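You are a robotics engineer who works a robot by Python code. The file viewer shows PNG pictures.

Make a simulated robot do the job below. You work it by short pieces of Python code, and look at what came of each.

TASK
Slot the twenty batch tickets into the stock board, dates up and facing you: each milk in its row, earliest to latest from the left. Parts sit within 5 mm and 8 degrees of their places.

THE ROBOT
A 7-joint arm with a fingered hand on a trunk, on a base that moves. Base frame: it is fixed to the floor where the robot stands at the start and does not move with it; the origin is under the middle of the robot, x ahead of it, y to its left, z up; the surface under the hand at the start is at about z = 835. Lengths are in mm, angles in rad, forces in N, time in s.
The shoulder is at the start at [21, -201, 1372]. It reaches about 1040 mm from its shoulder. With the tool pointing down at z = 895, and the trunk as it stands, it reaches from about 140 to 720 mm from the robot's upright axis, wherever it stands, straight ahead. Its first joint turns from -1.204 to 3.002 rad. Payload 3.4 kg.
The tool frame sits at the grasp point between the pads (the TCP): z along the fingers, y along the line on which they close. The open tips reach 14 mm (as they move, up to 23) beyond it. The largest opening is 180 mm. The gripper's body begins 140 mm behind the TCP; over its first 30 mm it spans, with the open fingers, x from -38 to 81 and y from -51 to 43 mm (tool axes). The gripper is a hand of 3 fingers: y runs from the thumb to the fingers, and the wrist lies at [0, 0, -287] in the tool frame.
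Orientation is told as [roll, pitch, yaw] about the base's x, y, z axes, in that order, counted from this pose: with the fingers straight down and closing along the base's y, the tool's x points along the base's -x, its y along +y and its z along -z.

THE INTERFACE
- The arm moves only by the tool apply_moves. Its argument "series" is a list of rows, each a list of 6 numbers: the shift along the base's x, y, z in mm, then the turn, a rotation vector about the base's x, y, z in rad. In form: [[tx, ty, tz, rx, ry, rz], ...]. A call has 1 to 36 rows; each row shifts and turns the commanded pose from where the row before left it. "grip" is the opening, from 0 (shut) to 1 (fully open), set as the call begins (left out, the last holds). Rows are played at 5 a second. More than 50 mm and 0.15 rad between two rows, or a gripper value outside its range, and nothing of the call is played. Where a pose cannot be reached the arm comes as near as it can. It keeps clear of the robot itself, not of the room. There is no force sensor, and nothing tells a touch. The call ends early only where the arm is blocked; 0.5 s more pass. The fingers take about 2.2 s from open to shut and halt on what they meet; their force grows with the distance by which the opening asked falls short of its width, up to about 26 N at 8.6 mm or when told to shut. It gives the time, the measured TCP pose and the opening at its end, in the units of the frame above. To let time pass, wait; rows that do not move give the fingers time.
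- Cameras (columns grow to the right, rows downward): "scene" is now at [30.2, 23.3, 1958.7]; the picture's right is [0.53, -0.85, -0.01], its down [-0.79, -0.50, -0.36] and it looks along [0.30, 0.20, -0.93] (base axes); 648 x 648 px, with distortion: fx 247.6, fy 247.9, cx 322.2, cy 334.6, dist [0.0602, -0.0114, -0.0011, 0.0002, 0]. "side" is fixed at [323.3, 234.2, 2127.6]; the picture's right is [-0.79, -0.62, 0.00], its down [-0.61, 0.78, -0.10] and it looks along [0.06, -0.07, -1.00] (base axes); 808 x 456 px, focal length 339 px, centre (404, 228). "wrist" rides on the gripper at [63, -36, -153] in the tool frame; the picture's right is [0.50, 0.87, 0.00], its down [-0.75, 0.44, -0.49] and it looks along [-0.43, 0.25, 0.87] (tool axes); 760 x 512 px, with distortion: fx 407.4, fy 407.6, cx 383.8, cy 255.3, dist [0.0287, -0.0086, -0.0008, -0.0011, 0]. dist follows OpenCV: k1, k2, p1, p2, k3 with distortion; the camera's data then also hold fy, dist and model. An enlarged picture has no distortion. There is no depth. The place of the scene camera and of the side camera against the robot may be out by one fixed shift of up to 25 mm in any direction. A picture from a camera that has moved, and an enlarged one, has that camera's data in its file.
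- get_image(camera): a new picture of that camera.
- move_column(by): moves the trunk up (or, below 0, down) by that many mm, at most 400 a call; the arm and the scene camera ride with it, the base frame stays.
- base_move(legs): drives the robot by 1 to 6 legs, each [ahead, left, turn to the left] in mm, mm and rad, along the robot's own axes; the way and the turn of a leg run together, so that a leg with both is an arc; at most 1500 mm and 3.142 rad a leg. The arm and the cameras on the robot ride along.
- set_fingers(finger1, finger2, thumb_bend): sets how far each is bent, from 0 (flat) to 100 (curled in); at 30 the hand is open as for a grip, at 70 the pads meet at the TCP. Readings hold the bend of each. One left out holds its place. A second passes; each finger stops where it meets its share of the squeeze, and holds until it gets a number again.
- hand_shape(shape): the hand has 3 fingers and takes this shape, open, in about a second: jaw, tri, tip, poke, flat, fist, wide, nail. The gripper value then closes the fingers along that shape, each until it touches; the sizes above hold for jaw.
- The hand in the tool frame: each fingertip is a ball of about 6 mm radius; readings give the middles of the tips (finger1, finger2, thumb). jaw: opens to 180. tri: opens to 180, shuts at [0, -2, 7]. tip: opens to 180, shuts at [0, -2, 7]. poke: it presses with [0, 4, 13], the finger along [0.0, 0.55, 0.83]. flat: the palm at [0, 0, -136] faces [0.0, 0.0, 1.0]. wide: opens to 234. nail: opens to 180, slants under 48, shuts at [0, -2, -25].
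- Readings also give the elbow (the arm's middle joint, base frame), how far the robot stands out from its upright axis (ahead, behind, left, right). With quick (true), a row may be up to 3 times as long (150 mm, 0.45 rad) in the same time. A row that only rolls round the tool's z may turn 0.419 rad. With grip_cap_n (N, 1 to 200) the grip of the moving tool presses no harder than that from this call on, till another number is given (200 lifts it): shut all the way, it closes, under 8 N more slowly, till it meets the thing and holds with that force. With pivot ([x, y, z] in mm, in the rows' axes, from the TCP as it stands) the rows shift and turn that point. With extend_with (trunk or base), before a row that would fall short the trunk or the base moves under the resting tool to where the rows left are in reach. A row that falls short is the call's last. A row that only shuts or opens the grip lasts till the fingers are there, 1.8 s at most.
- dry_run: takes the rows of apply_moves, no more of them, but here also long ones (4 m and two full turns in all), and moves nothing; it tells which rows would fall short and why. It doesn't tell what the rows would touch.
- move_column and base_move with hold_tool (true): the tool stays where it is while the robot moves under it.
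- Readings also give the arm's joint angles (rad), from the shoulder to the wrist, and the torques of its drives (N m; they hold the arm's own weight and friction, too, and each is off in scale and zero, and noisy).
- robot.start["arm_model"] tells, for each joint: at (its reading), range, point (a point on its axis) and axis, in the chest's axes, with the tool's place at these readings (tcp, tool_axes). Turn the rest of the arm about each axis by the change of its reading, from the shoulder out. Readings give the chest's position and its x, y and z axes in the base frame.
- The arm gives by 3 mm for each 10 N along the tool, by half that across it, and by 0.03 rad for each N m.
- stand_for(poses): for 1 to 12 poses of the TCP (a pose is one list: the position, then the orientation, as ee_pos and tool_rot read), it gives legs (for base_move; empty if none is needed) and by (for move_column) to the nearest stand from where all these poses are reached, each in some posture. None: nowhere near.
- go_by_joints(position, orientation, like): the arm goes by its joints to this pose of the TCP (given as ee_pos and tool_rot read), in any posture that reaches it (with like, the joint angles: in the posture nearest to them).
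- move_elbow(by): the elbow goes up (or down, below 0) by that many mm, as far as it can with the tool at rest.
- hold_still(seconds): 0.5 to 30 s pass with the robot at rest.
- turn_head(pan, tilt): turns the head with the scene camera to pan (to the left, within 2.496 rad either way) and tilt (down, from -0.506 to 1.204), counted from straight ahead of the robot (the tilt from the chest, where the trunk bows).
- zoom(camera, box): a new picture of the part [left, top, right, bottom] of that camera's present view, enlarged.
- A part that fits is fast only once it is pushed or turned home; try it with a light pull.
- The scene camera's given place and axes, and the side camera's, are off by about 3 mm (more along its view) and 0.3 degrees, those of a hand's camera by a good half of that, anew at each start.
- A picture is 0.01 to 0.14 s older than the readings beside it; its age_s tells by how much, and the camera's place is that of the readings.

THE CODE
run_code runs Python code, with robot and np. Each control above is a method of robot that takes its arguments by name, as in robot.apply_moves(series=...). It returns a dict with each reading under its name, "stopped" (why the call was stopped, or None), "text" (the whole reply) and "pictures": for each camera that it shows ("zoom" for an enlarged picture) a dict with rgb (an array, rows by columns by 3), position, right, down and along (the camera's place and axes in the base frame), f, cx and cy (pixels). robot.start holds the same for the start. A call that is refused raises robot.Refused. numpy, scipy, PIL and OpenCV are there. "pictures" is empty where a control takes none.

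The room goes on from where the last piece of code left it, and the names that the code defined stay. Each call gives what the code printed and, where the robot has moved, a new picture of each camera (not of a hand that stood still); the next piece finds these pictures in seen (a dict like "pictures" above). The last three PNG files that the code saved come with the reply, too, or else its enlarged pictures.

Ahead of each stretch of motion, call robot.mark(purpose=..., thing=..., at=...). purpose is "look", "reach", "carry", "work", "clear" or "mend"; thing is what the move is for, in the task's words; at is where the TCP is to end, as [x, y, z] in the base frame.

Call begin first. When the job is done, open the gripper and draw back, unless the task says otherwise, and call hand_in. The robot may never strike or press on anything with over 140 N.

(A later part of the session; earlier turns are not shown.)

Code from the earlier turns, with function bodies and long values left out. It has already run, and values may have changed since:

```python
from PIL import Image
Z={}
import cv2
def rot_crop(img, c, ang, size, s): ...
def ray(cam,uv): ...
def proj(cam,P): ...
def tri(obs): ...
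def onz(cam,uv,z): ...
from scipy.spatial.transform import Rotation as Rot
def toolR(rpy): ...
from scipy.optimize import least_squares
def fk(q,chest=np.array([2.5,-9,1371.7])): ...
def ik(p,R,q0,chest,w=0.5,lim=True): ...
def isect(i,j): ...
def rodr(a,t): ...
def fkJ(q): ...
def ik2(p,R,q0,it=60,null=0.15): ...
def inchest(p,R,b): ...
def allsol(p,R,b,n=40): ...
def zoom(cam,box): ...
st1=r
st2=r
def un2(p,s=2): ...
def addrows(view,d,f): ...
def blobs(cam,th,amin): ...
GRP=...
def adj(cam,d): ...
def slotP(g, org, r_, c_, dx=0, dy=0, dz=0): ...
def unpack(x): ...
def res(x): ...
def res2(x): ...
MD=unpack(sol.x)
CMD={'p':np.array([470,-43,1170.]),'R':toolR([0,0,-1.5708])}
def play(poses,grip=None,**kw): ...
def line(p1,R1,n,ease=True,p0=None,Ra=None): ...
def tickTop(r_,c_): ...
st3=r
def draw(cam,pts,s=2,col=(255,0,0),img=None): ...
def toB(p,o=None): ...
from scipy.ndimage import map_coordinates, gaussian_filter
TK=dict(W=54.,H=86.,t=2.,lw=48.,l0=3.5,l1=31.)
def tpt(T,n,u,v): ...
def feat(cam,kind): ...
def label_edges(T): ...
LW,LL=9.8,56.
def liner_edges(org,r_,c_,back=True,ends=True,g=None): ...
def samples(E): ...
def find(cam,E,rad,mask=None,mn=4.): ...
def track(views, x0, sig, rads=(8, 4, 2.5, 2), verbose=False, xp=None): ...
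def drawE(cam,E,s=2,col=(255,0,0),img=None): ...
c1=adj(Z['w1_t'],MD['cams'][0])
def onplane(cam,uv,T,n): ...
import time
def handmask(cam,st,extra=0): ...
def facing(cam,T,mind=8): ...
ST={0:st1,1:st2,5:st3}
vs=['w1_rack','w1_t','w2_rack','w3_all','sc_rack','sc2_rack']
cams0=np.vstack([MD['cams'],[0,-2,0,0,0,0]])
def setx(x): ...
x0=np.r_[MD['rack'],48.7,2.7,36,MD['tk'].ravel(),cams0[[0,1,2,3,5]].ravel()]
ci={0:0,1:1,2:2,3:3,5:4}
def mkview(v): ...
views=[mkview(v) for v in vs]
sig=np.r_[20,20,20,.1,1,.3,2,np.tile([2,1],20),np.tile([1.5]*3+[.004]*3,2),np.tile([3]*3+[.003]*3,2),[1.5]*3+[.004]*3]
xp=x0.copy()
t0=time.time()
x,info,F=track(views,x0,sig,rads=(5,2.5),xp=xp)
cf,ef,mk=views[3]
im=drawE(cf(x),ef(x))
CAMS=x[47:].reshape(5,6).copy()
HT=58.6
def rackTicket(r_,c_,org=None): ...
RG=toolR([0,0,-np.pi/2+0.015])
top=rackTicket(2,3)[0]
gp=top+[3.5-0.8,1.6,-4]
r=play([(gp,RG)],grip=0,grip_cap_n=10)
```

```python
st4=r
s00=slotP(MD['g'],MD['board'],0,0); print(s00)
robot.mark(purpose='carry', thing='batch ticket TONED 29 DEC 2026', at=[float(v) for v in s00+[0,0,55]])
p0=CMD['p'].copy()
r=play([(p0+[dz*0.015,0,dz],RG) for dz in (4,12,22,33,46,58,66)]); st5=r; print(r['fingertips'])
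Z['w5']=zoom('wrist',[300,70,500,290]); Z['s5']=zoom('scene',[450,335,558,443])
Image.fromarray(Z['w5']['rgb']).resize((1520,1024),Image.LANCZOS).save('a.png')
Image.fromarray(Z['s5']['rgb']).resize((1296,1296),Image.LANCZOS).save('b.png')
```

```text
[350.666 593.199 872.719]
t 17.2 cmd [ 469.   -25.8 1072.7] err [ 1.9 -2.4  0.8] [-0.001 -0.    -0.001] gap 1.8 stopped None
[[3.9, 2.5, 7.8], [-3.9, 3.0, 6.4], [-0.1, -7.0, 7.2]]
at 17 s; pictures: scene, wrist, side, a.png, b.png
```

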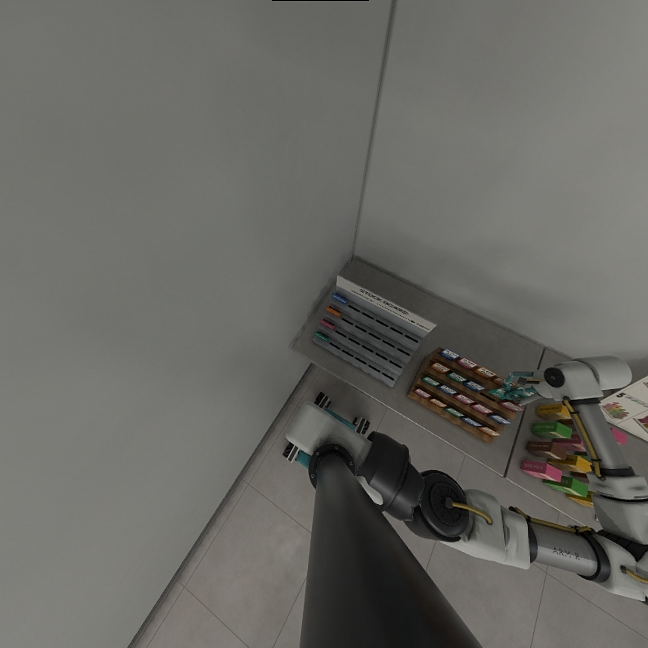

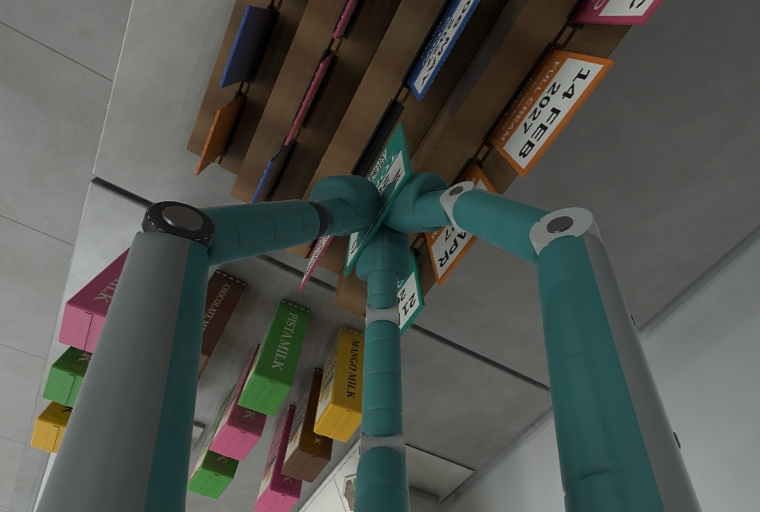

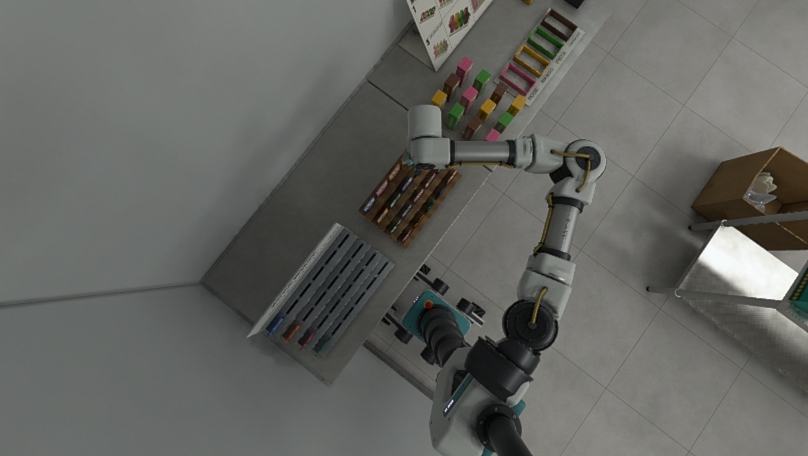

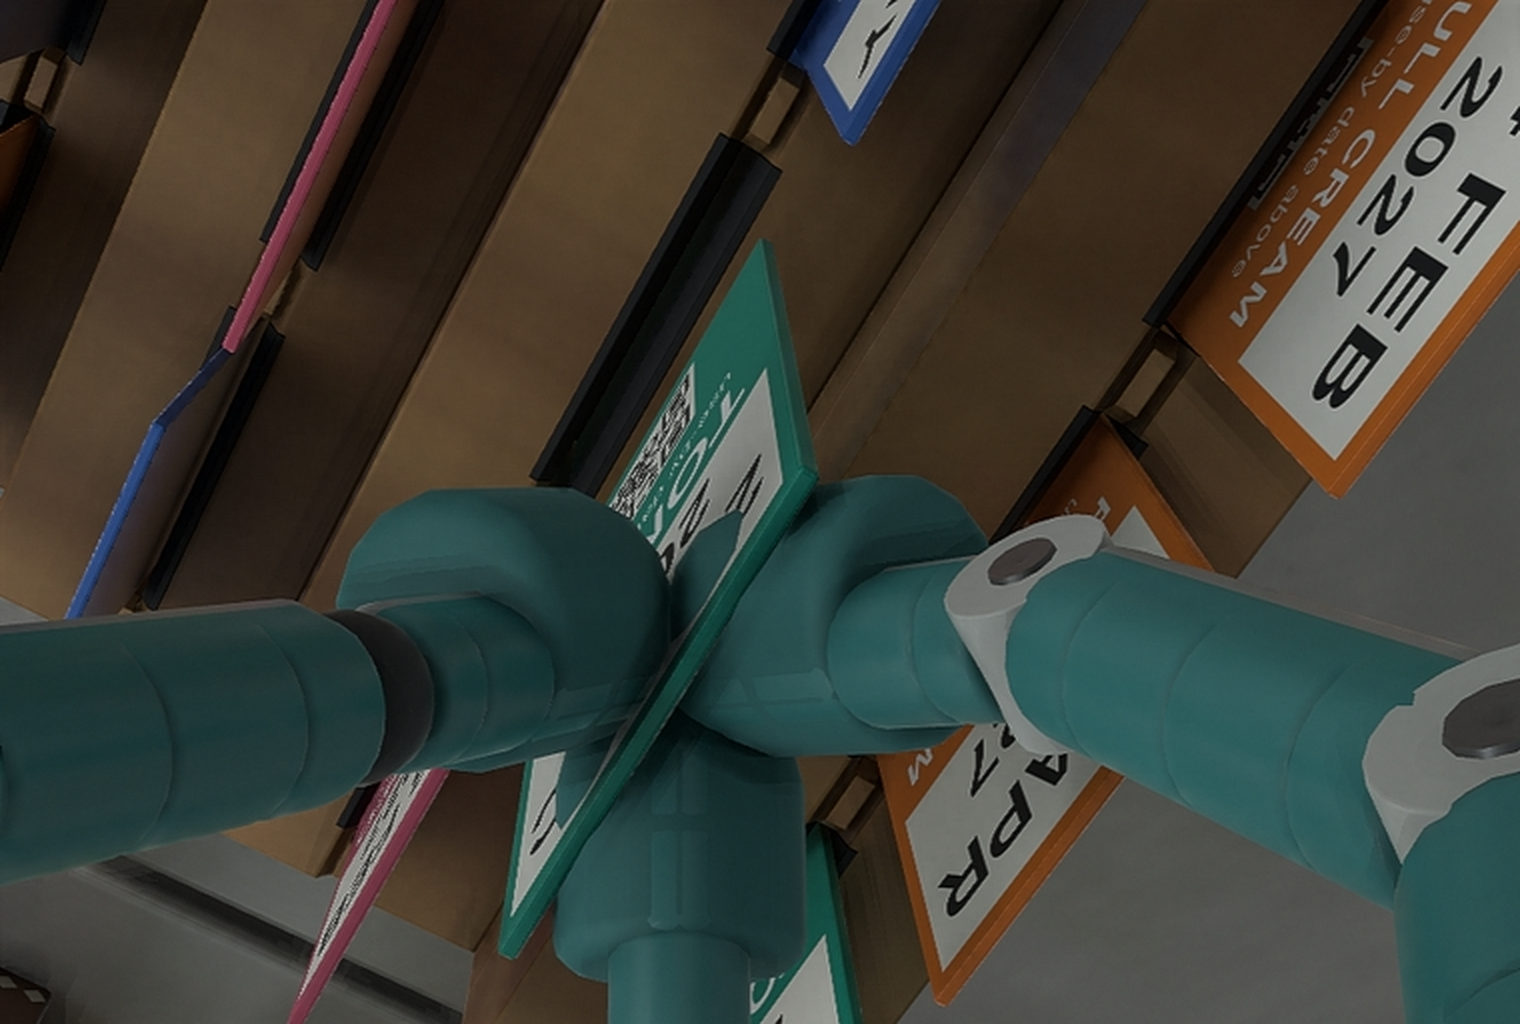

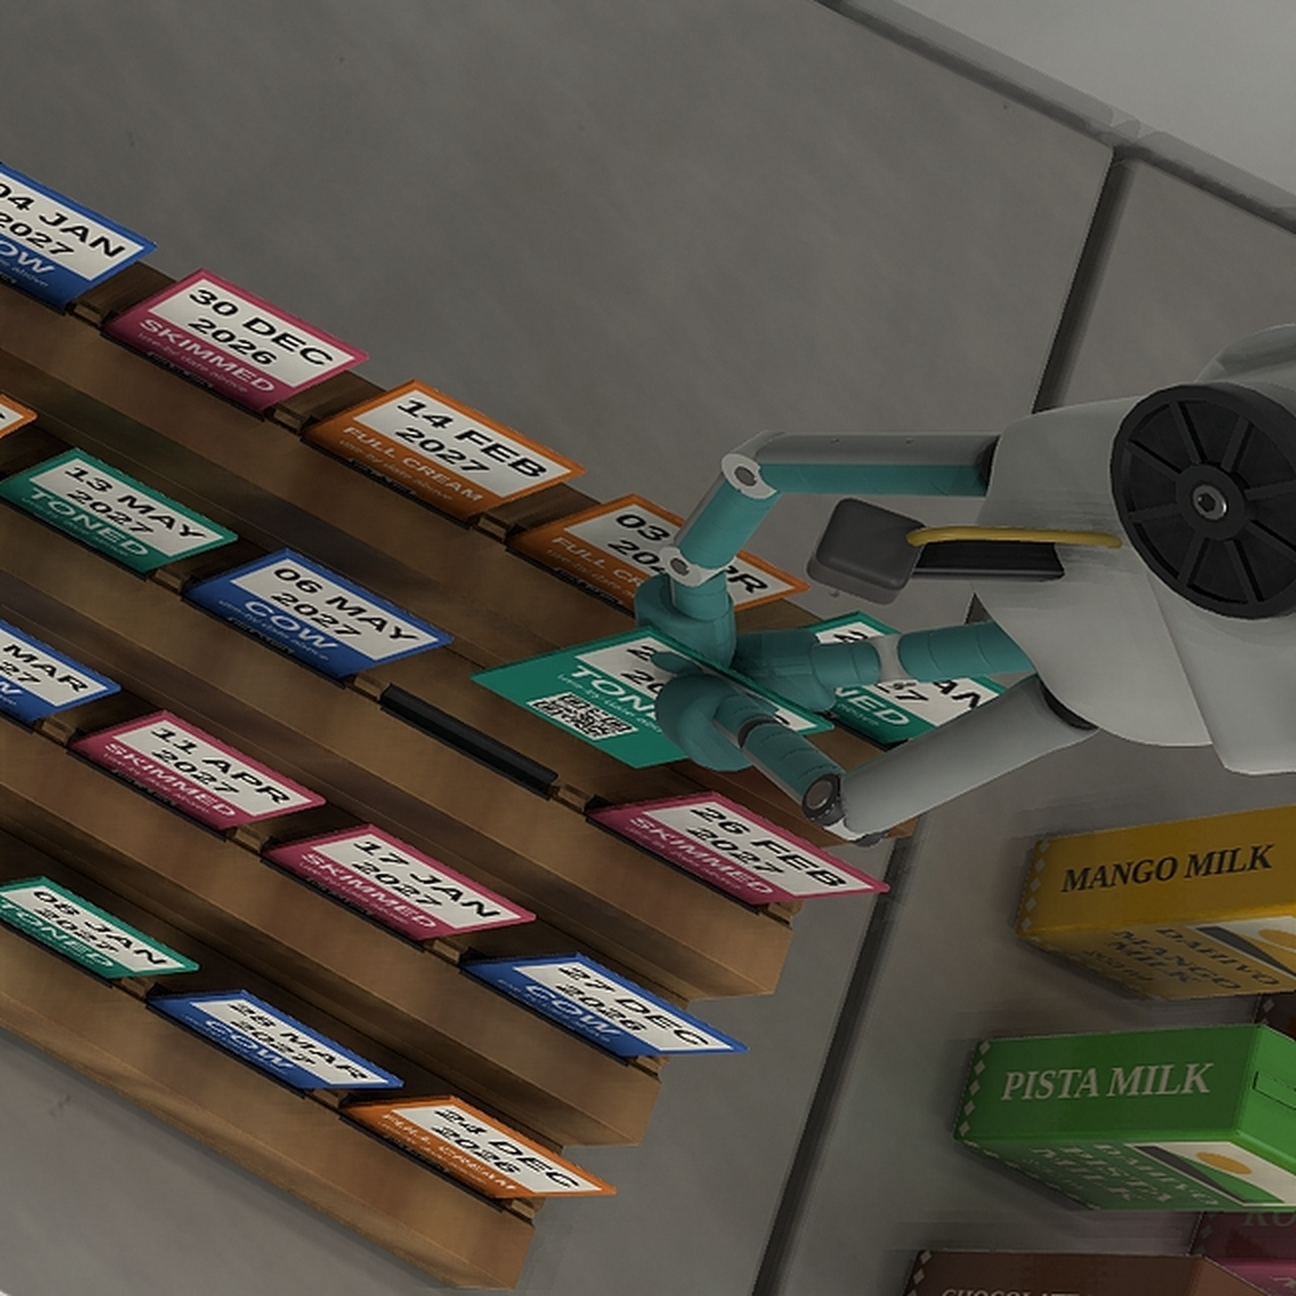

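```python
COL={'TONED':(20,115,95),'COW':(45,80,150),'FULL':(170,100,40),'SKIM':(160,65,95)}
_feat0=feat
def feat(cam,kind):
    key='_f'+kind
    if key not in cam:
        if kind in COL:
            a=cam['rgb'].astype(float); c=np.array(COL[kind],float); c-=c.mean(); c/=np.linalg.norm(c)
            cam[key]=gaussian_filter((a-a.mean(2,keepdims=True))@c,0.7)
        else: return _feat0(cam,kind)
    return cam[key]
def prep(cam,kinds):
    for k in kinds: feat(cam,k)
    return cam
def samples(E):
    A=np.array([e[0] for e in E]);B=np.array([e[1] for e in E]);C=np.array([e[2] for e in E]); n=np.array([e[4] for e in E])
    ii=np.repeat(np.arange(len(E)),n); j=np.arange(len(ii))-np.repeat(np.cumsum(n)-n,n)
    s=np.where(n[ii]>1,0.08+0.84*j/np.maximum(n[ii]-1,1),0.5)[:,None]; D=(B-A)/np.linalg.norm(B-A,axis=1)[:,None]
    return A[ii]+(B-A)[ii]*s,D[ii],C[ii],[E[i][3] for i in ii]
def outline_edges(T,campos,kind):
    l=T[1].T@(campos-T[0]); h=TK['t']/2; w=TK['W']/2; H=TK['H']; c=tpt(T,0,0,H/2); E=[]
    fr=-h if l[0]<0 else h
    nl=-fr if l[1]>w else fr; nr=-fr if l[1]<-w else fr
    E.append((tpt(T,fr,w,H),tpt(T,fr,-w,H),c,kind,20))
    E.append((tpt(T,nl,w,0),tpt(T,nl,w,H),c,kind,14))
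    E.append((tpt(T,nr,-w,0),tpt(T,nr,-w,H),c,kind,14))
    E.append((tpt(T,-fr,w,0),tpt(T,-fr,-w,0),c,kind,14))
    return E
def handmask(cam,st,extra=0,which=(0,1,2)):
    Rt=toolR(st['tool_rot']); pt=np.array(st['ee_pos']); H,W=cam['rgb'].shape[:2]; m=np.zeros((H,W),np.uint8)
    for i,(t,az) in enumerate(zip(st['fingertips'],(30,150,270))):
        if i not in which: continue
        e=np.array([np.cos(np.radians(az)),np.sin(np.radians(az)),0]); t=np.array(t); rr=t@e
        dip=e*np.interp(rr,[6,22,96],[33,43,86])+[0,0,np.interp(rr,[6,15,96],[-30,-32,-35])]
        pip=e*np.interp(rr,[6,22,96],[54,61,72])+[0,0,np.interp(rr,[6,15,96],[-74,-75,-78])]
        root=e*27+[0,0,-148]; lat=np.cross(e,[0,0,1]); u=(dip-t)/np.linalg.norm(dip-t)
        segs=[(t,dip,7.5)]+[(t+u*2+lat*s+e*o,t+u*16+lat*s+e*o,6.5) for s in (-5,5) for o in (0,5)]+[(dip,pip,9),(pip,root,10.5)]
        if i==2: segs+=[(np.array([63,-36,-160.]),np.array([63,-36,-175.]),24),(np.array([0,0,-165.]),np.array([0,0,-290.]),45)] if np.linalg.norm(cam['position']-pt)>400 else []
        for a,b,rad in segs:
            P=pt+(a+(b-a)*np.linspace(0,1,14)[:,None])@Rt.T; dep=(P-cam['position'])@cam['along']; cs=proj(cam,P)
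            for c,d,p in zip(cs,dep,P):
                if d>15 and np.abs(c).max()<2e4: cv2.circle(m,(int(c[0]),int(c[1])),int(cam['f']*(rad+extra)/d*(np.linalg.norm(p-cam['position'])/d)**0.7),1,-1)
    return m
def polymask(cam,T,m,grow=2,H=None):
    H=TK['H'] if H is None else H
    P=[tpt(T,n,u,v) for n in (-1-grow/2,1+grow/2) for u in (-27-grow,27+grow) for v in (-grow,H+grow)]
    if np.min((np.array(P)-cam['position'])@cam['along'])<15: return m
    u=proj(cam,P)
    if np.abs(u).max()<2e4: cv2.fillConvexPoly(m,cv2.convexHull(u.astype(np.int32)),1)
    return m
def heldT(base,x): return base[0]+x[:3], Rot.from_rotvec(x[3:6]).as_matrix()@base[1]
INRACK={(r_,c_) for r_ in range(4) for c_ in range(5)}-{(2,3)}
def rackE(cam,maxd=150):
    ks=[k for k in INRACK if facing(cam,rackTicket(*k),7)]
    E=[]
    for k in ks: E+=label_edges(rackTicket(*k))
    for r_ in range(4):
        for c_ in range(5): E+=liner_edges(MD['rack'],r_,c_,back=(r_,c_) not in INRACK,ends=(r_,c_) not in INRACK)
    H,W=cam['rgb'].shape[:2]; u=proj(cam,[(e[0]+e[1])/2 for e in E])
    return [e for e,v in zip(E,u) if -30<v[0]<W+30 and -30<v[1]<H+30]
w=prep(Z['w5'],('white','dark','TONED')); s=prep(Z['s5'],('white','dark','TONED'))
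T0=rackTicket(2,3); T0=(T0[0]+[2.5,-1,66],T0[1])
Ew=rackE(w); Es=rackE(s)
xw,iw,_=track([(lambda x:adj(w,x),lambda x:Ew,polymask(w,T0,handmask(w,st5)))],np.zeros(6),[1.5]*3+[.004]*3,rads=(14,6,3,2)); print(xw,iw)
xs,is_,_=track([(lambda x:adj(s,x),lambda x:Es,polymask(s,T0,handmask(adj(s,CAMS[3]),st5)))],CAMS[3],[2]*3+[.002]*3,rads=(5,2.5,2)); print(xs,is_)
wc,sc_=adj(w,xw),adj(s,xs)
print('bottom left',tri([(wc,un2((763,239))),(sc_,un2((471,679)))]),'top left',tri([(wc,un2((806,472))),(sc_,un2((647,628)))]),'top right',tri([(wc,un2((504,953))),(sc_,un2((833,728)))]))
def ef(cam):
    def f(x):
        TK['H']=x[6]; TK['t']=x[7]; T=heldT(T0,x); return outline_edges(T,cam['position'],'TONED')+label_edges(T)
    return f
mw=handmask(w,st5,which=(2,)); ms=handmask(sc_,st5,which=(2,))
xt,it,F=track([(lambda x:wc,ef(wc),mw),(lambda x:sc_,ef(sc_),ms)],np.r_[np.zeros(6),86,2],[3,3,3,.05,.05,.05,5,.3],rads=(12,6,3,2)); print(xt,it)
T=heldT(T0,xt); Rt=toolR(st5['tool_rot']); print('in tool',Rt.T@(T[0]-st5['ee_pos']),'world rot',Rot.from_matrix(T[1]).as_rotvec())
im=drawE(wc,Ew+ef(wc)(xt)); im[cv2.resize(mw,None,fx=2,fy=2)>0]//=2; Image.fromarray(im).save('a.png')
im=drawE(sc_,Es+ef(sc_)(xt)); im[cv2.resize(ms,None,fx=2,fy=2)>0]//=2; Image.fromarray(im).save('b.png')
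```

```text
[-1.384  0.785  0.656  0.    -0.004  0.002] {'n': [66], 'inl': 66, 'med': 0.1, 'sd': array([0.33 , 0.343, 0.23 , 0.001, 0.001, 0.001])}
[-10.254  12.499   7.692   0.001   0.001  -0.005] {'n': [453], 'inl': 451, 'med': 0.08, 'sd': array([1.043, 0.904, 0.531, 0.001, 0.001, 0.   ])}
bottom left (array([464.43 ,  -2.727, 993.141]), [0.45, 0.45]) top left (array([ 465.616,   -2.822, 1077.887]), [0.28, 0.28]) top right (array([ 466.378,  -56.501, 1077.503]), [0.03, 0.03])
[-2.045 -0.943  1.925  0.004 -0.026  0.003 85.949  1.568] {'n': [60, 62], 'inl': 121, 'med': 0.15, 'sd': array([0.087, 0.126, 0.327, 0.002, 0.001, 0.001, 0.41 , 0.046])}
in tool [-1.112 -5.102 -5.143] world rot [0.004 0.005 0.017]
at 17 s; pictures: a.png, b.png
```

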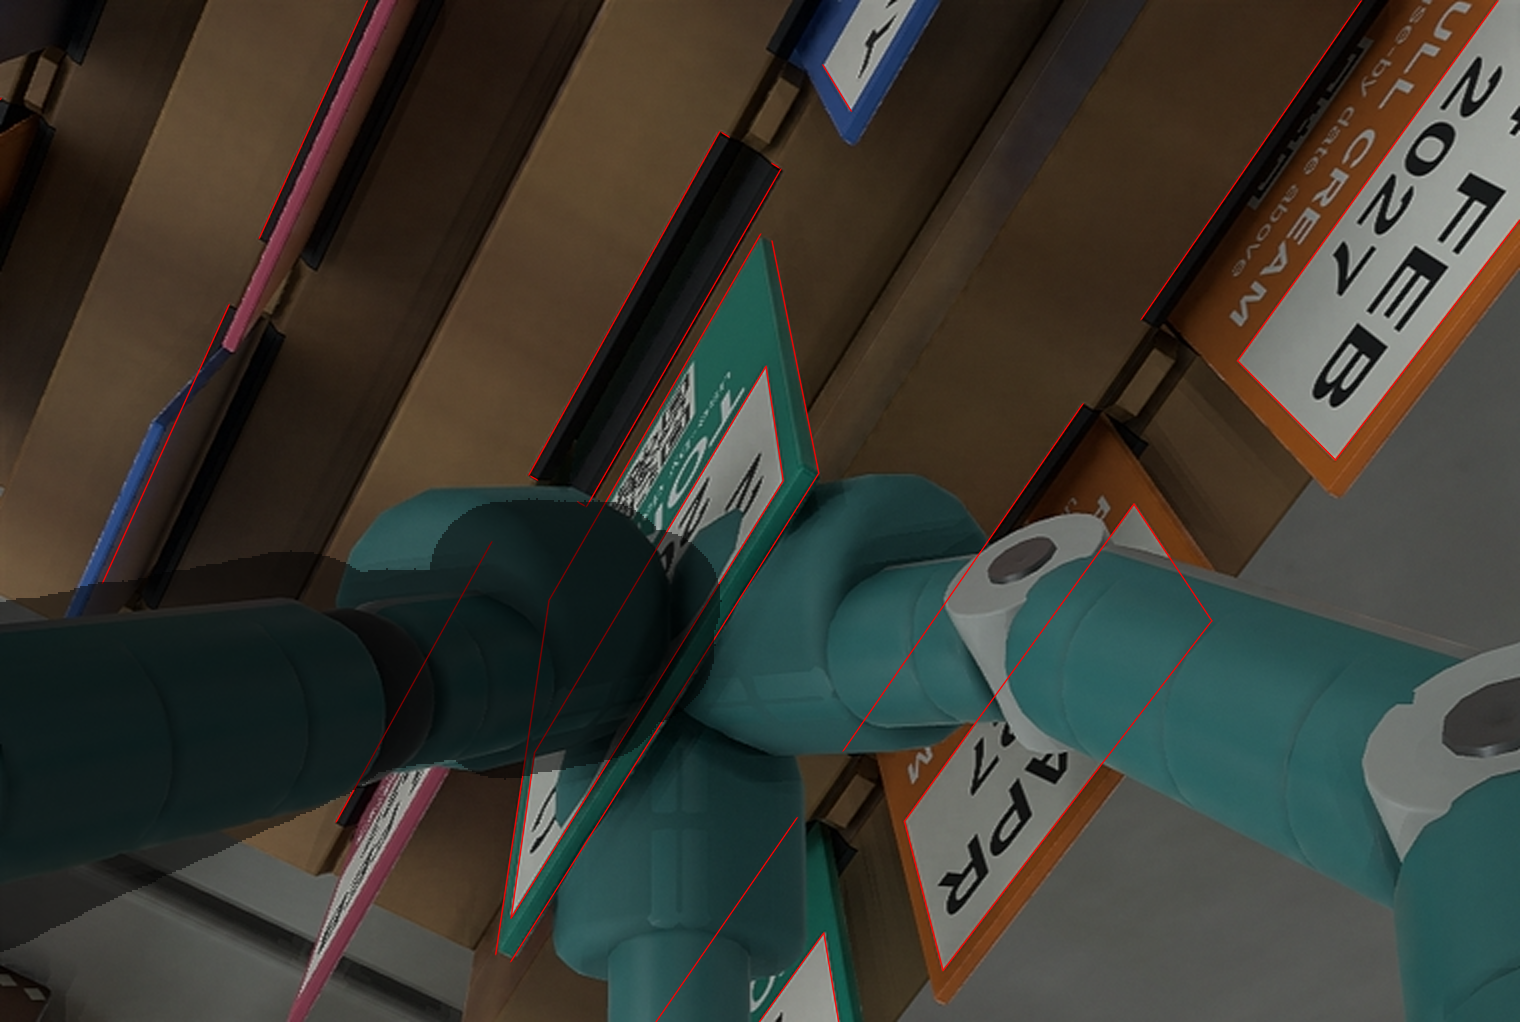

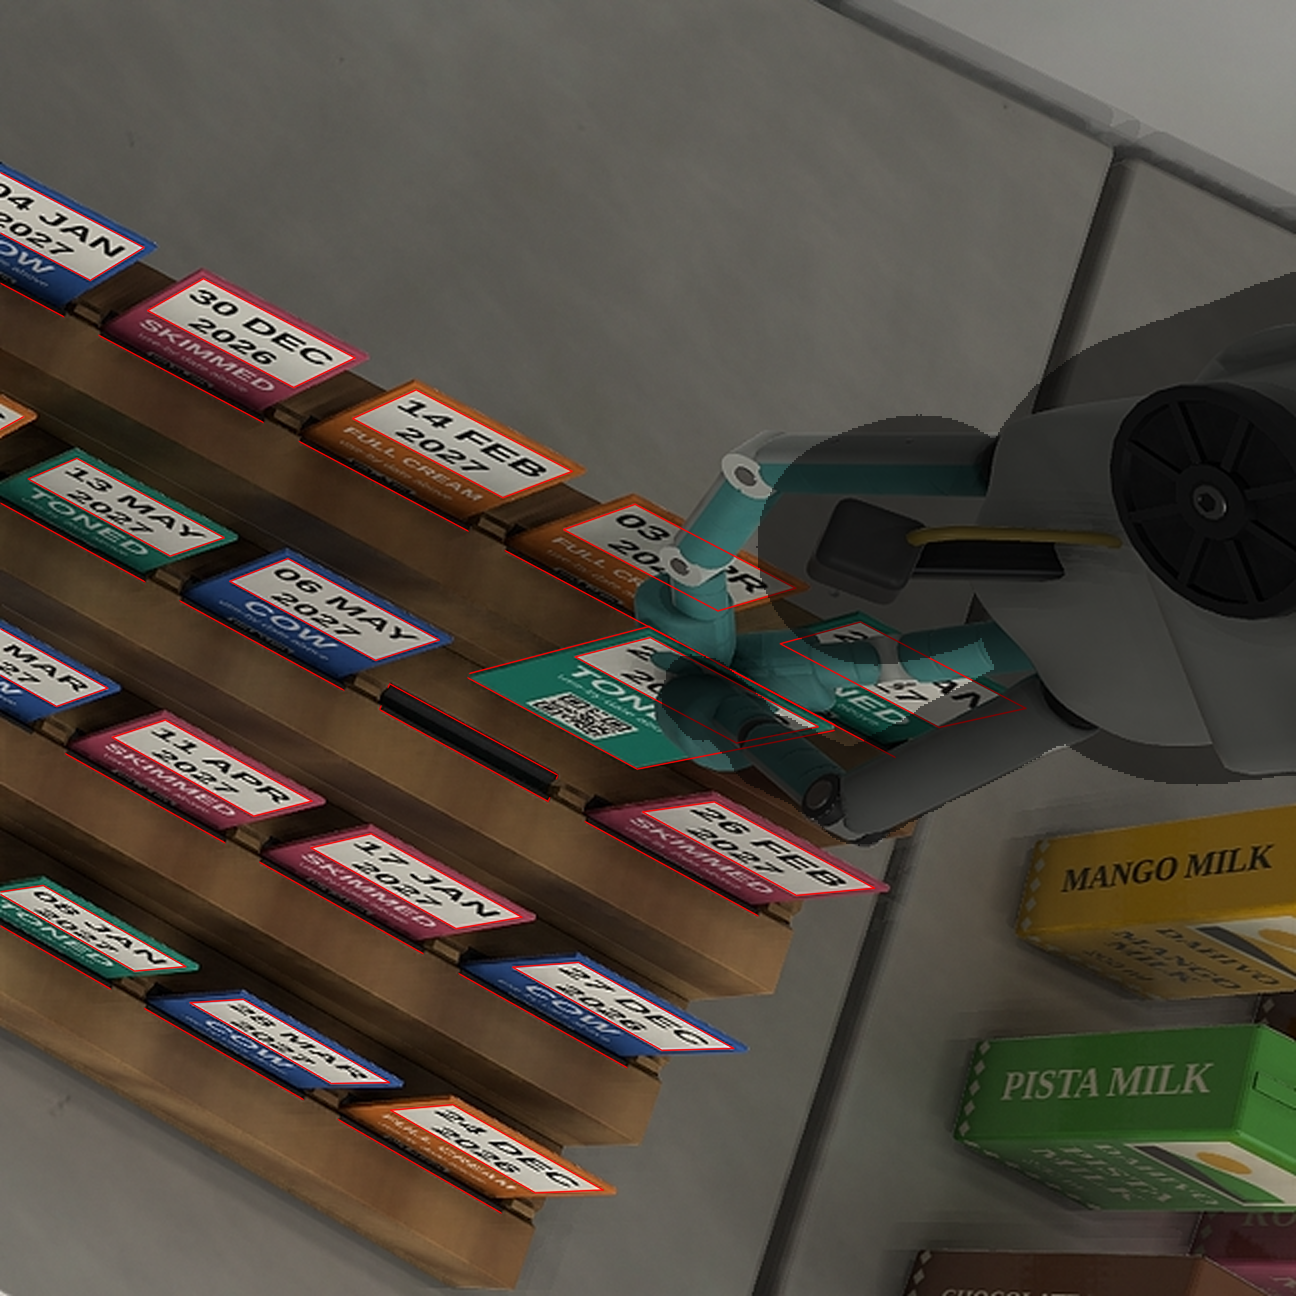

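```python
TK.update(H=86.,t=1.6)
def boardE(org,cam=None,skip=()):
    E=[]
    for r_ in range(4):
        for c_ in range(5): E+=liner_edges(org,r_,c_,back=(r_,c_) not in skip,ends=True)
    if cam is None: return E
    H,W=cam['rgb'].shape[:2]; P=np.array([(e[0]+e[1])/2 for e in E]); u=proj(cam,P); d=(P-cam['position'])@cam['along']
    return [e for e,v,dd in zip(E,u,d) if -30<v[0]<W+30 and -30<v[1]<H+30 and dd>30]
vb=[(adj(prep(Z['sc_board'],['dark']),CAMS[2]),None),(adj(prep(Z['sc2_board'],['dark']),CAMS[3]),None),(adj(prep(Z['w1_board'],['dark']),CAMS[0]),handmask(Z['w1_board'],st1,3))]
xb,ib,_=track([((lambda x,c=c:c),(lambda x:boardE(x)),m) for c,m in vb],MD['board']+[-.5,2,-.5,0],[10,10,10,.05],rads=(5,3,2)); print(xb,ib)
MD['board']=xb.copy(); MD['board'][2]=(xb[2]+MD['rack'][2])/2
from scipy.interpolate import BSpline
from scipy.optimize import minimize
INBOARD={}
RZ=rodr([0,0,1],0.015)
def boxes(exr=None,exb=None):
    B=[]; a=RZ.T@MD['rack'][:3]; b=RZ.T@MD['board'][:3]
    for r_ in range(4):
        B.append([a[0]+52*r_-26,a[0]+182,a[1]-175,a[1]+175,800,a[2]+40*r_])
        B.append([b[0]+52*r_-26,b[0]+182,b[1]-175,b[1]+243,800,b[2]+40*r_])
        B.append([b[0]+52*r_-3,b[0]+52*r_+3,b[1]+173,b[1]+243,800,b[2]+40*r_+48])
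        for c_ in range(5):
            for o,S_,ex in ((a,INRACK,exr),(b,INBOARD,exb)):
                if (r_,c_) in S_ and (r_,c_)!=ex: B.append([o[0]+52*r_-3,o[0]+52*r_+3,o[1]-68*(c_-2)-27.5,o[1]-68*(c_-2)+27.5,800,o[2]+40*r_+59])
    B.append([b[0]+180.5,b[0]+188,b[1]-176,b[1]+243,800,b[2]+258]); B.append([250,880,-700,760,700,834]); B.append([270,580,-520,-235,800,960]); B.append([-500,900,740,800,0,2500])
    return np.array(B)
def handpts(rr):
    P=[]
    for az in (30,150,270):
        e=np.array([np.cos(np.radians(az)),np.sin(np.radians(az)),0]); t=e*rr+[0,0,7]
        dip=e*np.interp(rr,[6,22],[35,44])+[0,0,-31]; pip=e*np.interp(rr,[6,22],[56,62])+[0,0,-75]; root=e*27+[0,0,-148]
        P+=[(*t,6.5),(*(t+(dip-t)*.2+e*2),10),(*(t+(dip-t)*.45+e*2),11),(*dip,9),(*(dip+pip)/2,9),(*(dip*.25+pip*.75),9),(*pip,12),(*(pip*.75+root*.25),10),(*(pip+root)/2,10)]
    P+=[(0,0,-175,48),(63,-36,-162,24)]
    return np.array(P)
def ticketpts(Tt): return np.array([(*tpt(Tt,0,u,v),1.) for u in (-27,-13,0,13,27) for v in (86,72)]+[(*tpt(Tt,0,u,v),1.) for u in (-27,27) for v in (0,15,30,45,60)])
def clear(ps,Rs,pts,B):
    W=(ps[:,None,:]+np.einsum('nij,kj->nki',Rs,pts[:,:3]))@RZ
    c=(B[:,0::2]+B[:,1::2])/2; h=(B[:,1::2]-B[:,0::2])/2
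    q=np.abs(W[:,:,None,:]-c)-h
    d=np.sqrt((np.maximum(q,0)**2).sum(-1))+np.minimum(q.max(-1),0)
    return (d.min(2)-pts[:,3]).min(1)
def slerp(Ra,Rb,s): return Rot.from_rotvec(np.outer(s,Rot.from_matrix(Rb@Ra.T).as_rotvec())).as_matrix()@Ra
def plan(p0,Ra,p1,Rb,pts,B,up0,up1,want=12,v0=45,v1=35,vmax=235,acc=420):
    # straight up by up0, a spline, straight down by up1; rows at 0.2 s
    a=p0+[0,0,up0]; b=p1+[0,0,up1]; kn=np.r_[[0]*4,1/3,2/3,[1]*4]; s=np.linspace(0,1,70); s=0.5*s+0.5*(0.5-0.5*np.cos(np.pi*s))
    NB=BSpline.design_matrix(s,kn,3).toarray()
    def curve(x): return NB@np.array([a,a+[0,0,x[0]],a+x[1:4],b+x[4:7],b+[0,0,x[7]],b])
    def geo(x):
        c=curve(x); d=np.r_[0,np.cumsum(np.linalg.norm(np.diff(c,axis=0),axis=1))]; u=np.clip((d/d[-1]-.08)/.84,0,1)
        return c,d,slerp(Ra,Rb,u*u*(3-2*u))
    c0=min(clear(a[None],Ra[None],pts,B)[0],want); c1=min(clear(b[None],Rb[None],pts,B)[0],want)
    def cost(x):
        c,d,Rs=geo(x); cl=clear(c,Rs,pts,B); need=np.minimum(np.minimum(want+8,c0-.5+0.12*d),c1-.5+0.12*(d[-1]-d))
        t=np.diff(c,axis=0); n=np.linalg.norm(t,axis=1)+1e-9; t/=n[:,None]; k=(np.diff(t,axis=0)**2).sum(1)/((n[1:]+n[:-1])/2)
        return d[-1]+500*k.sum()+3*(np.maximum(need-cl,0)**2).sum()
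    zt=max(a[2],b[2])+70; D=b-a
    x0=np.r_[50,0,D[1]*.2,zt-a[2],0,-D[1]*.2,zt-b[2],50]
    o=minimize(cost,x0,method='L-BFGS-B',bounds=[(12,200)]+[(-400,400)]*6+[(12,200)],options=dict(maxiter=45,eps=.05))
    c,d,Rs=geo(o.x)
    n0=max(int(up0/3),1); n1=max(int(up1/3),1)
    C=np.vstack([p0+np.outer(np.arange(n0)/n0,a-p0),c,b+np.outer(np.arange(1,n1+1)/n1,p1-b)])
    C=C[np.r_[True,np.linalg.norm(np.diff(C,axis=0),axis=1)>1e-6]]
    dd=np.r_[0,np.cumsum(np.linalg.norm(np.diff(C,axis=0),axis=1))]; Lt=dd[-1]
    g=np.linspace(0,Lt,400); Cg=np.stack([np.interp(g,dd,C[:,i]) for i in range(3)],1); h=g[1]
    t=np.gradient(gaussian_filter(Cg,(3,0),mode='nearest'),h,axis=0); t/=np.linalg.norm(t,axis=1)[:,None]; k=np.linalg.norm(np.gradient(t,h,axis=0),axis=1)
    v=np.minimum(vmax,np.sqrt(acc/(k+1e-6))); v=np.where(g<up0,np.minimum(v,v0*1.6),v); v=np.where(Lt-g<up1,np.minimum(v,v1*1.6),v); v[0]=v[-1]=8
    for i in range(1,400): v[i]=min(v[i],np.sqrt(v[i-1]**2+2*acc*h))
    for i in range(398,-1,-1): v[i]=min(v[i],np.sqrt(v[i+1]**2+2*acc*.7*h))
    tt=np.r_[0,np.cumsum(h/((v[1:]+v[:-1])/2))]; N=int(np.ceil(tt[-1]/0.2)); gs=np.interp(np.arange(1,N+1)/N*tt[-1],tt,g)
    ps=np.stack([np.interp(gs,g,Cg[:,i]) for i in range(3)],1); u=np.clip(((gs-up0)/(Lt-up0-up1)-.08)/.84,0,1); Rr=slerp(Ra,Rb,u*u*(3-2*u))
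    # clearance of the played polyline with a 0.12 s lag
    tf=np.arange(0,N*0.2+.6,0.02); pf=np.stack([np.interp(tf,np.arange(N+1)*.2,np.r_[p0[i],ps[:,i]]) for i in range(3)],1); uf=np.interp(tf,np.arange(N+1)*.2,np.r_[0,u*u*(3-2*u)])
    for i in range(1,len(pf)): pf[i]=pf[i-1]+(pf[i]-pf[i-1])*(0.02/0.14); uf[i]=uf[i-1]+(uf[i]-uf[i-1])*(0.02/0.14)
    m=(np.linalg.norm(pf-p0,axis=1)>up0+6)&(np.linalg.norm(pf-p1,axis=1)>up1+6)
    cl=clear(pf[m],slerp(Ra,Rb,uf[m]),pts,B).min()
    return list(zip(ps,Rr)),dict(rows=N,length=round(Lt),clear=round(float(cl),1),top=round(ps[:,2].max()))
# ticket in the commanded tool frame
Tt=(CMD['R'].T@(T[0]-CMD['p']),CMD['R'].T@T[1]); print(Tt[0])
slot=slotP(MD['g'],MD['board'],0,0); RB=rodr([0,0,1],MD['board'][3])
hov=slot+[0,0,86+9]-RG@Tt[0]
t0=time.time(); path,inf=plan(CMD['p'],CMD['R'],hov,RG,np.vstack([handpts(8),ticketpts(Tt)]),boxes(),0,8); print(inf,time.time()-t0)
print(np.array([p for p,_ in path]).round(0))
def rows_of(poses):
    rows=[]; p,R=CMD['p'],CMD['R']
    for q,Q in poses: rows.append([float(v) for v in np.r_[q-p,Rot.from_matrix(Q@R.T).as_rotvec()]]); p,R=q,Q
    return rows
print(robot.dry_run(series=rows_of(path))['text'])
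```

```text
[352.109 458.645 872.378   0.015] {'n': [400, 400, 14], 'inl': 814, 'med': 0.12, 'sd': array([0.058, 0.052, 0.135, 0.   ])}
[-3.494 -3.288 -5.925]
{'rows': 20, 'length': 711, 'clear': 10.9, 'top': 1125} 10.301099300384521
[[ 469.  -25. 1082.]
 [ 468.  -20. 1105.]
 [ 464.   -4. 1121.]
 [ 457.   25. 1125.]
 [ 448.   67. 1120.]
 [ 439.  111. 1111.]
 [ 431.  154. 1102.]
 [ 423.  197. 1094.]
 [ 416.  241. 1085.]
 [ 408.  284. 1077.]
 [ 401.  328. 1069.]
 [ 394.  371. 1060.]
 [ 386.  415. 1051.]
 [ 379.  458. 1042.]
 [ 371.  501. 1031.]
 [ 364.  543. 1017.]
 [ 358.  576. 1001.]
 [ 354.  594.  983.]
 [ 353.  598.  968.]
 [ 353.  598.  961.]]
every row is in reach
fingertips at the last pose, as now bent (base frame): [[356.0, 602.0, 954.0], [356.0, 594.0, 954.0], [346.0, 598.0, 954.0]]
at 17 s; pictures: scene, wrist, side
```

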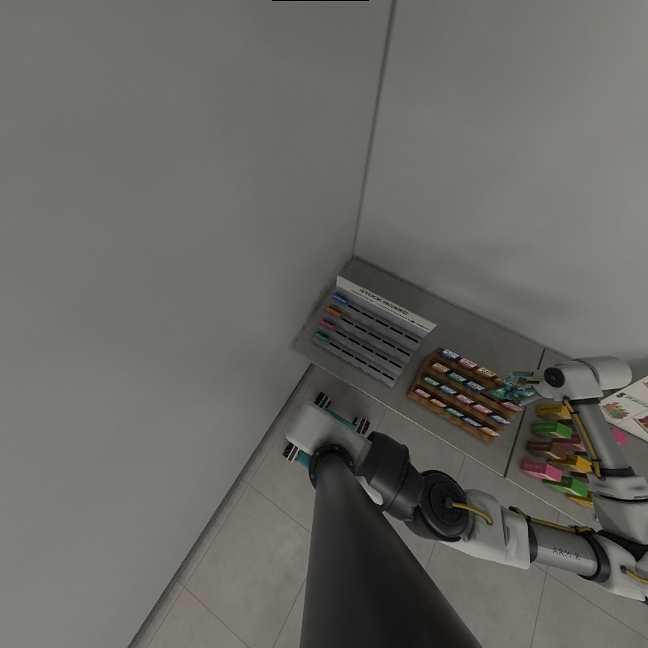

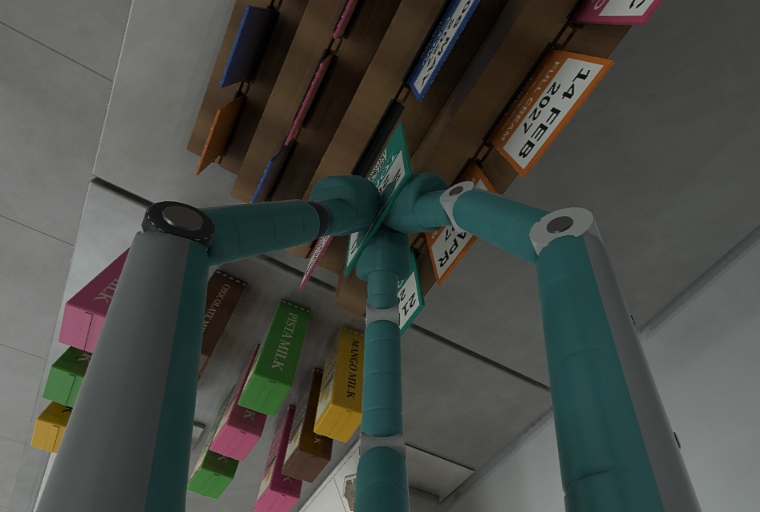

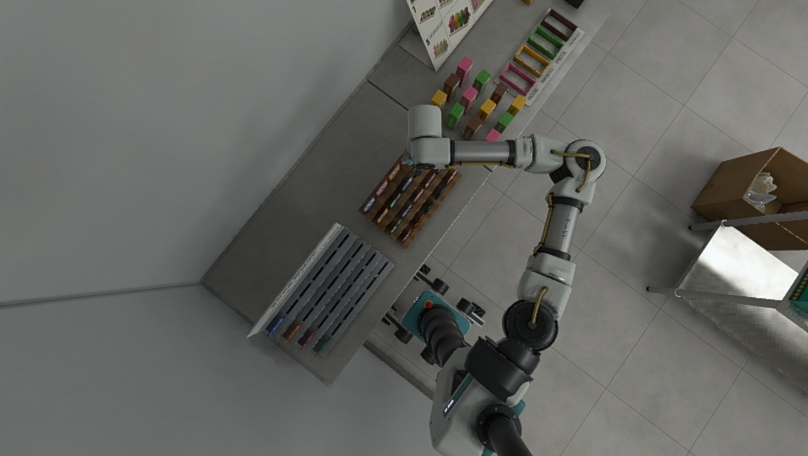

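```python
Tt=(np.array([-1.6,-3.8,-5.4]),Tt[1])
hov=slot+[0,0,86+9]-RG@Tt[0]
path,inf=plan(CMD['p'],CMD['R'],hov,RG,np.vstack([handpts(8),ticketpts(Tt)]),boxes(),0,8); print(inf)
robot.mark(purpose='carry', thing='batch ticket TONED 29 DEC 2026', at=[float(v) for v in hov-[0,0,36]])
r=play(path); print(r['text'])
def boardTicket(r_,c_,lean=0):
    return slotP(MD['g'],MD['board'],r_,c_,lean*72,0,HT), rodr([0,0,1],MD['board'][3])@rodr([0,1,0],lean)
def scenebox(st,P,half=54):
    c=proj(adj(st['pictures']['scene'],CAMS[3]),P)[0]; c=np.clip(c,half,648-half)
    return [c[0]-half,c[1]-half,c[0]+half,c[1]+half]
XS=[CAMS[3].copy()]
def measure(st,kind,rc,Tt,save=True):
    w=prep(zoom('wrist',[190,0,620,290]),('white','dark',kind)); 
    s=prep(zoom('scene',scenebox(st,(slotP(MD['g'],MD['board'],*rc)+slotP(MD['g'],MD['board'],1.5,2))/2+[0,0,20])),('white','dark',kind))
    Rt=toolR(st['tool_rot']); T0=(np.array(st['ee_pos'])+Rt@Tt[0],Rt@Tt[1])
    def occl(cam,m):
        m=polymask(cam,T0,m,4)
        for k,v in INBOARD.items(): m=polymask(cam,v['T'],m,1,H=HT-9)
        return m
    Ew=boardE(MD['board'],w,skip=INBOARD); Es=boardE(MD['board'],adj(s,XS[-1]),skip=INBOARD)
    xw,iw,_=track([(lambda x:adj(w,x),lambda x:Ew,occl(w,handmask(w,st,1.5)))],np.zeros(6),[2]*3+[.004]*3,rads=(12,6,3,2))
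    s1=adj(s,XS[-1])
    xs,is_,_=track([(lambda x:adj(s,x),lambda x:Es,occl(s1,handmask(s1,st,2)))],XS[-1],[2]*3+[.002]*3,rads=(5,2.5,2),xp=CAMS[3])
    XS.append(xs); wc,sc_=adj(w,xw),adj(s,xs)
    Rw=Rot.from_rotvec(xw[3:]).as_matrix(); T1=(wc['position']+Rw@(T0[0]-w['position']),Rw@T0[1])
    def ef(cam): return lambda x: outline_edges(heldT(T1,x),cam['position'],kind)+label_edges(heldT(T1,x))
    mw=handmask(w,st,which=(2,)); ms=handmask(sc_,st,which=(2,))
    xt,it,F=track([(lambda x:wc,ef(wc),mw),(lambda x:sc_,ef(sc_),ms)],np.zeros(6),[3,3,3,.05,.06,.05],rads=(12,7,4,2.5,2))
    T=heldT(T1,xt); RB=rodr([0,0,1],MD['board'][3]); sl=slotP(MD['g'],MD['board'],*rc)
    off=RB.T@(tpt(T,0,0,86)-sl); rv=Rot.from_matrix(T[1]@RB.T).as_rotvec()
    Tin=(Rt.T@(w['position']+Rw.T@(T[0]-wc['position'])-st['ee_pos']),Rt.T@Rw.T@T[1])
    print('wrist',xw[:3].round(1),xw[3:].round(3),iw['n'],iw['inl'],iw['med'],'| scene',xs[:3].round(1),is_['n'],is_['inl'],is_['med'],'| ticket',it['n'],it['inl'],it['med'])
    print('bottom off',off.round(1),'rot deg',np.degrees(rv).round(1),'in hand',Tin[0].round(1))
    if save:
        a=drawE(wc,Ew+ef(wc)(xt))[:,200:1200]; b=drawE(sc_,Es+ef(sc_)(xt)); c=proj(sc_,tpt(T,0,0,60))[0]*2; x0=int(np.clip(c[0]-300,0,1296-600)); y0=int(np.clip(c[1]-512,0,1296-1024))
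        Image.fromarray(np.hstack([a,b[y0:y0+1024,x0:x0+600]])).save('m.png')
    return dict(T=T,off=off,rv=rv,Tin=Tin,it=it,iw=iw,is_=is_,xw=xw,w=w,s=s)
m=measure(r,'TONED',(0,0),Tt)
```

```text
{'rows': 20, 'length': 732, 'clear': 10.6, 'top': 1145}
t 21.9 cmd [353.9 596.3 961.8] err [-1.7 -0.3  0.2] [ 0.002  0.002 -0.001] gap 2.4 stopped None
clock: 21.9
ee_pos: [352.2, 596.0, 962.0]
tool_rot: [-0.002, 0.002, -1.557]
finger_gap: 2.4
shape: jaw
bend: [71.0, 71.0, 69.0]
fingertips: [[3.9, 1.9, 6.7], [-4.1, 1.9, 5.3], [-0.1, -7.0, 7.2]]
joint angles: [1.215, 0.017, -1.616, 1.911, 1.215, -1.641, 1.88]
joint torques: [18.31, -1.37, 7.56, 3.46, -0.78, 0.27, 0.07]
elbow: [370.9, 228.0, 1233.4]
joints allow a turn about the tool's z of: [1.222, -4.887]
trunk travel left (down, up): [-478.0, 65.0]
robot x, y, heading: [-12.1, 404.7, 0.011]
stands out: [463.0, 258.0, 276.0, 264.0]
chest position: [-6.4, 401.2, 1371.8]
chest axes: [[1.0, 0.0073, -0.005], [-0.0073, 1.0, 0.0011], [0.005, -0.0011, 1.0]]
head pan, tilt: [0.562, 1.201]
Traceback (most recent call last):
  File "code28", line 39, in <module>
    m=measure(r,'TONED',(0,0),Tt)
  File "code28", line 15, in measure
    s=prep(zoom('scene',scenebox(st,(slotP(MD['g'],MD['board'],*rc)+slotP(MD['g'],MD['board'],1.5,2))/2+[0,0,20])),('white','dark',kind))
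                        ~~~~~~~~^^^^^^^^^^^^^^^^^^^^^^^^^^^^^^^^^^^^^^^^^^^^^^^^^^^^^^^^^^^^^^^^^^^^^^^^^^^^^^^^^
  File "code28", line 10, in scenebox
    c=proj(adj(st['pictures']['scene'],CAMS[3]),P)[0]; c=np.clip(c,half,648-half)
               ~~~~~~~~~~~~~~^^^^^^^^^
KeyError: 'scene'
at 22 s; pictures: scene, wrist, side, 047_zoom.png
```

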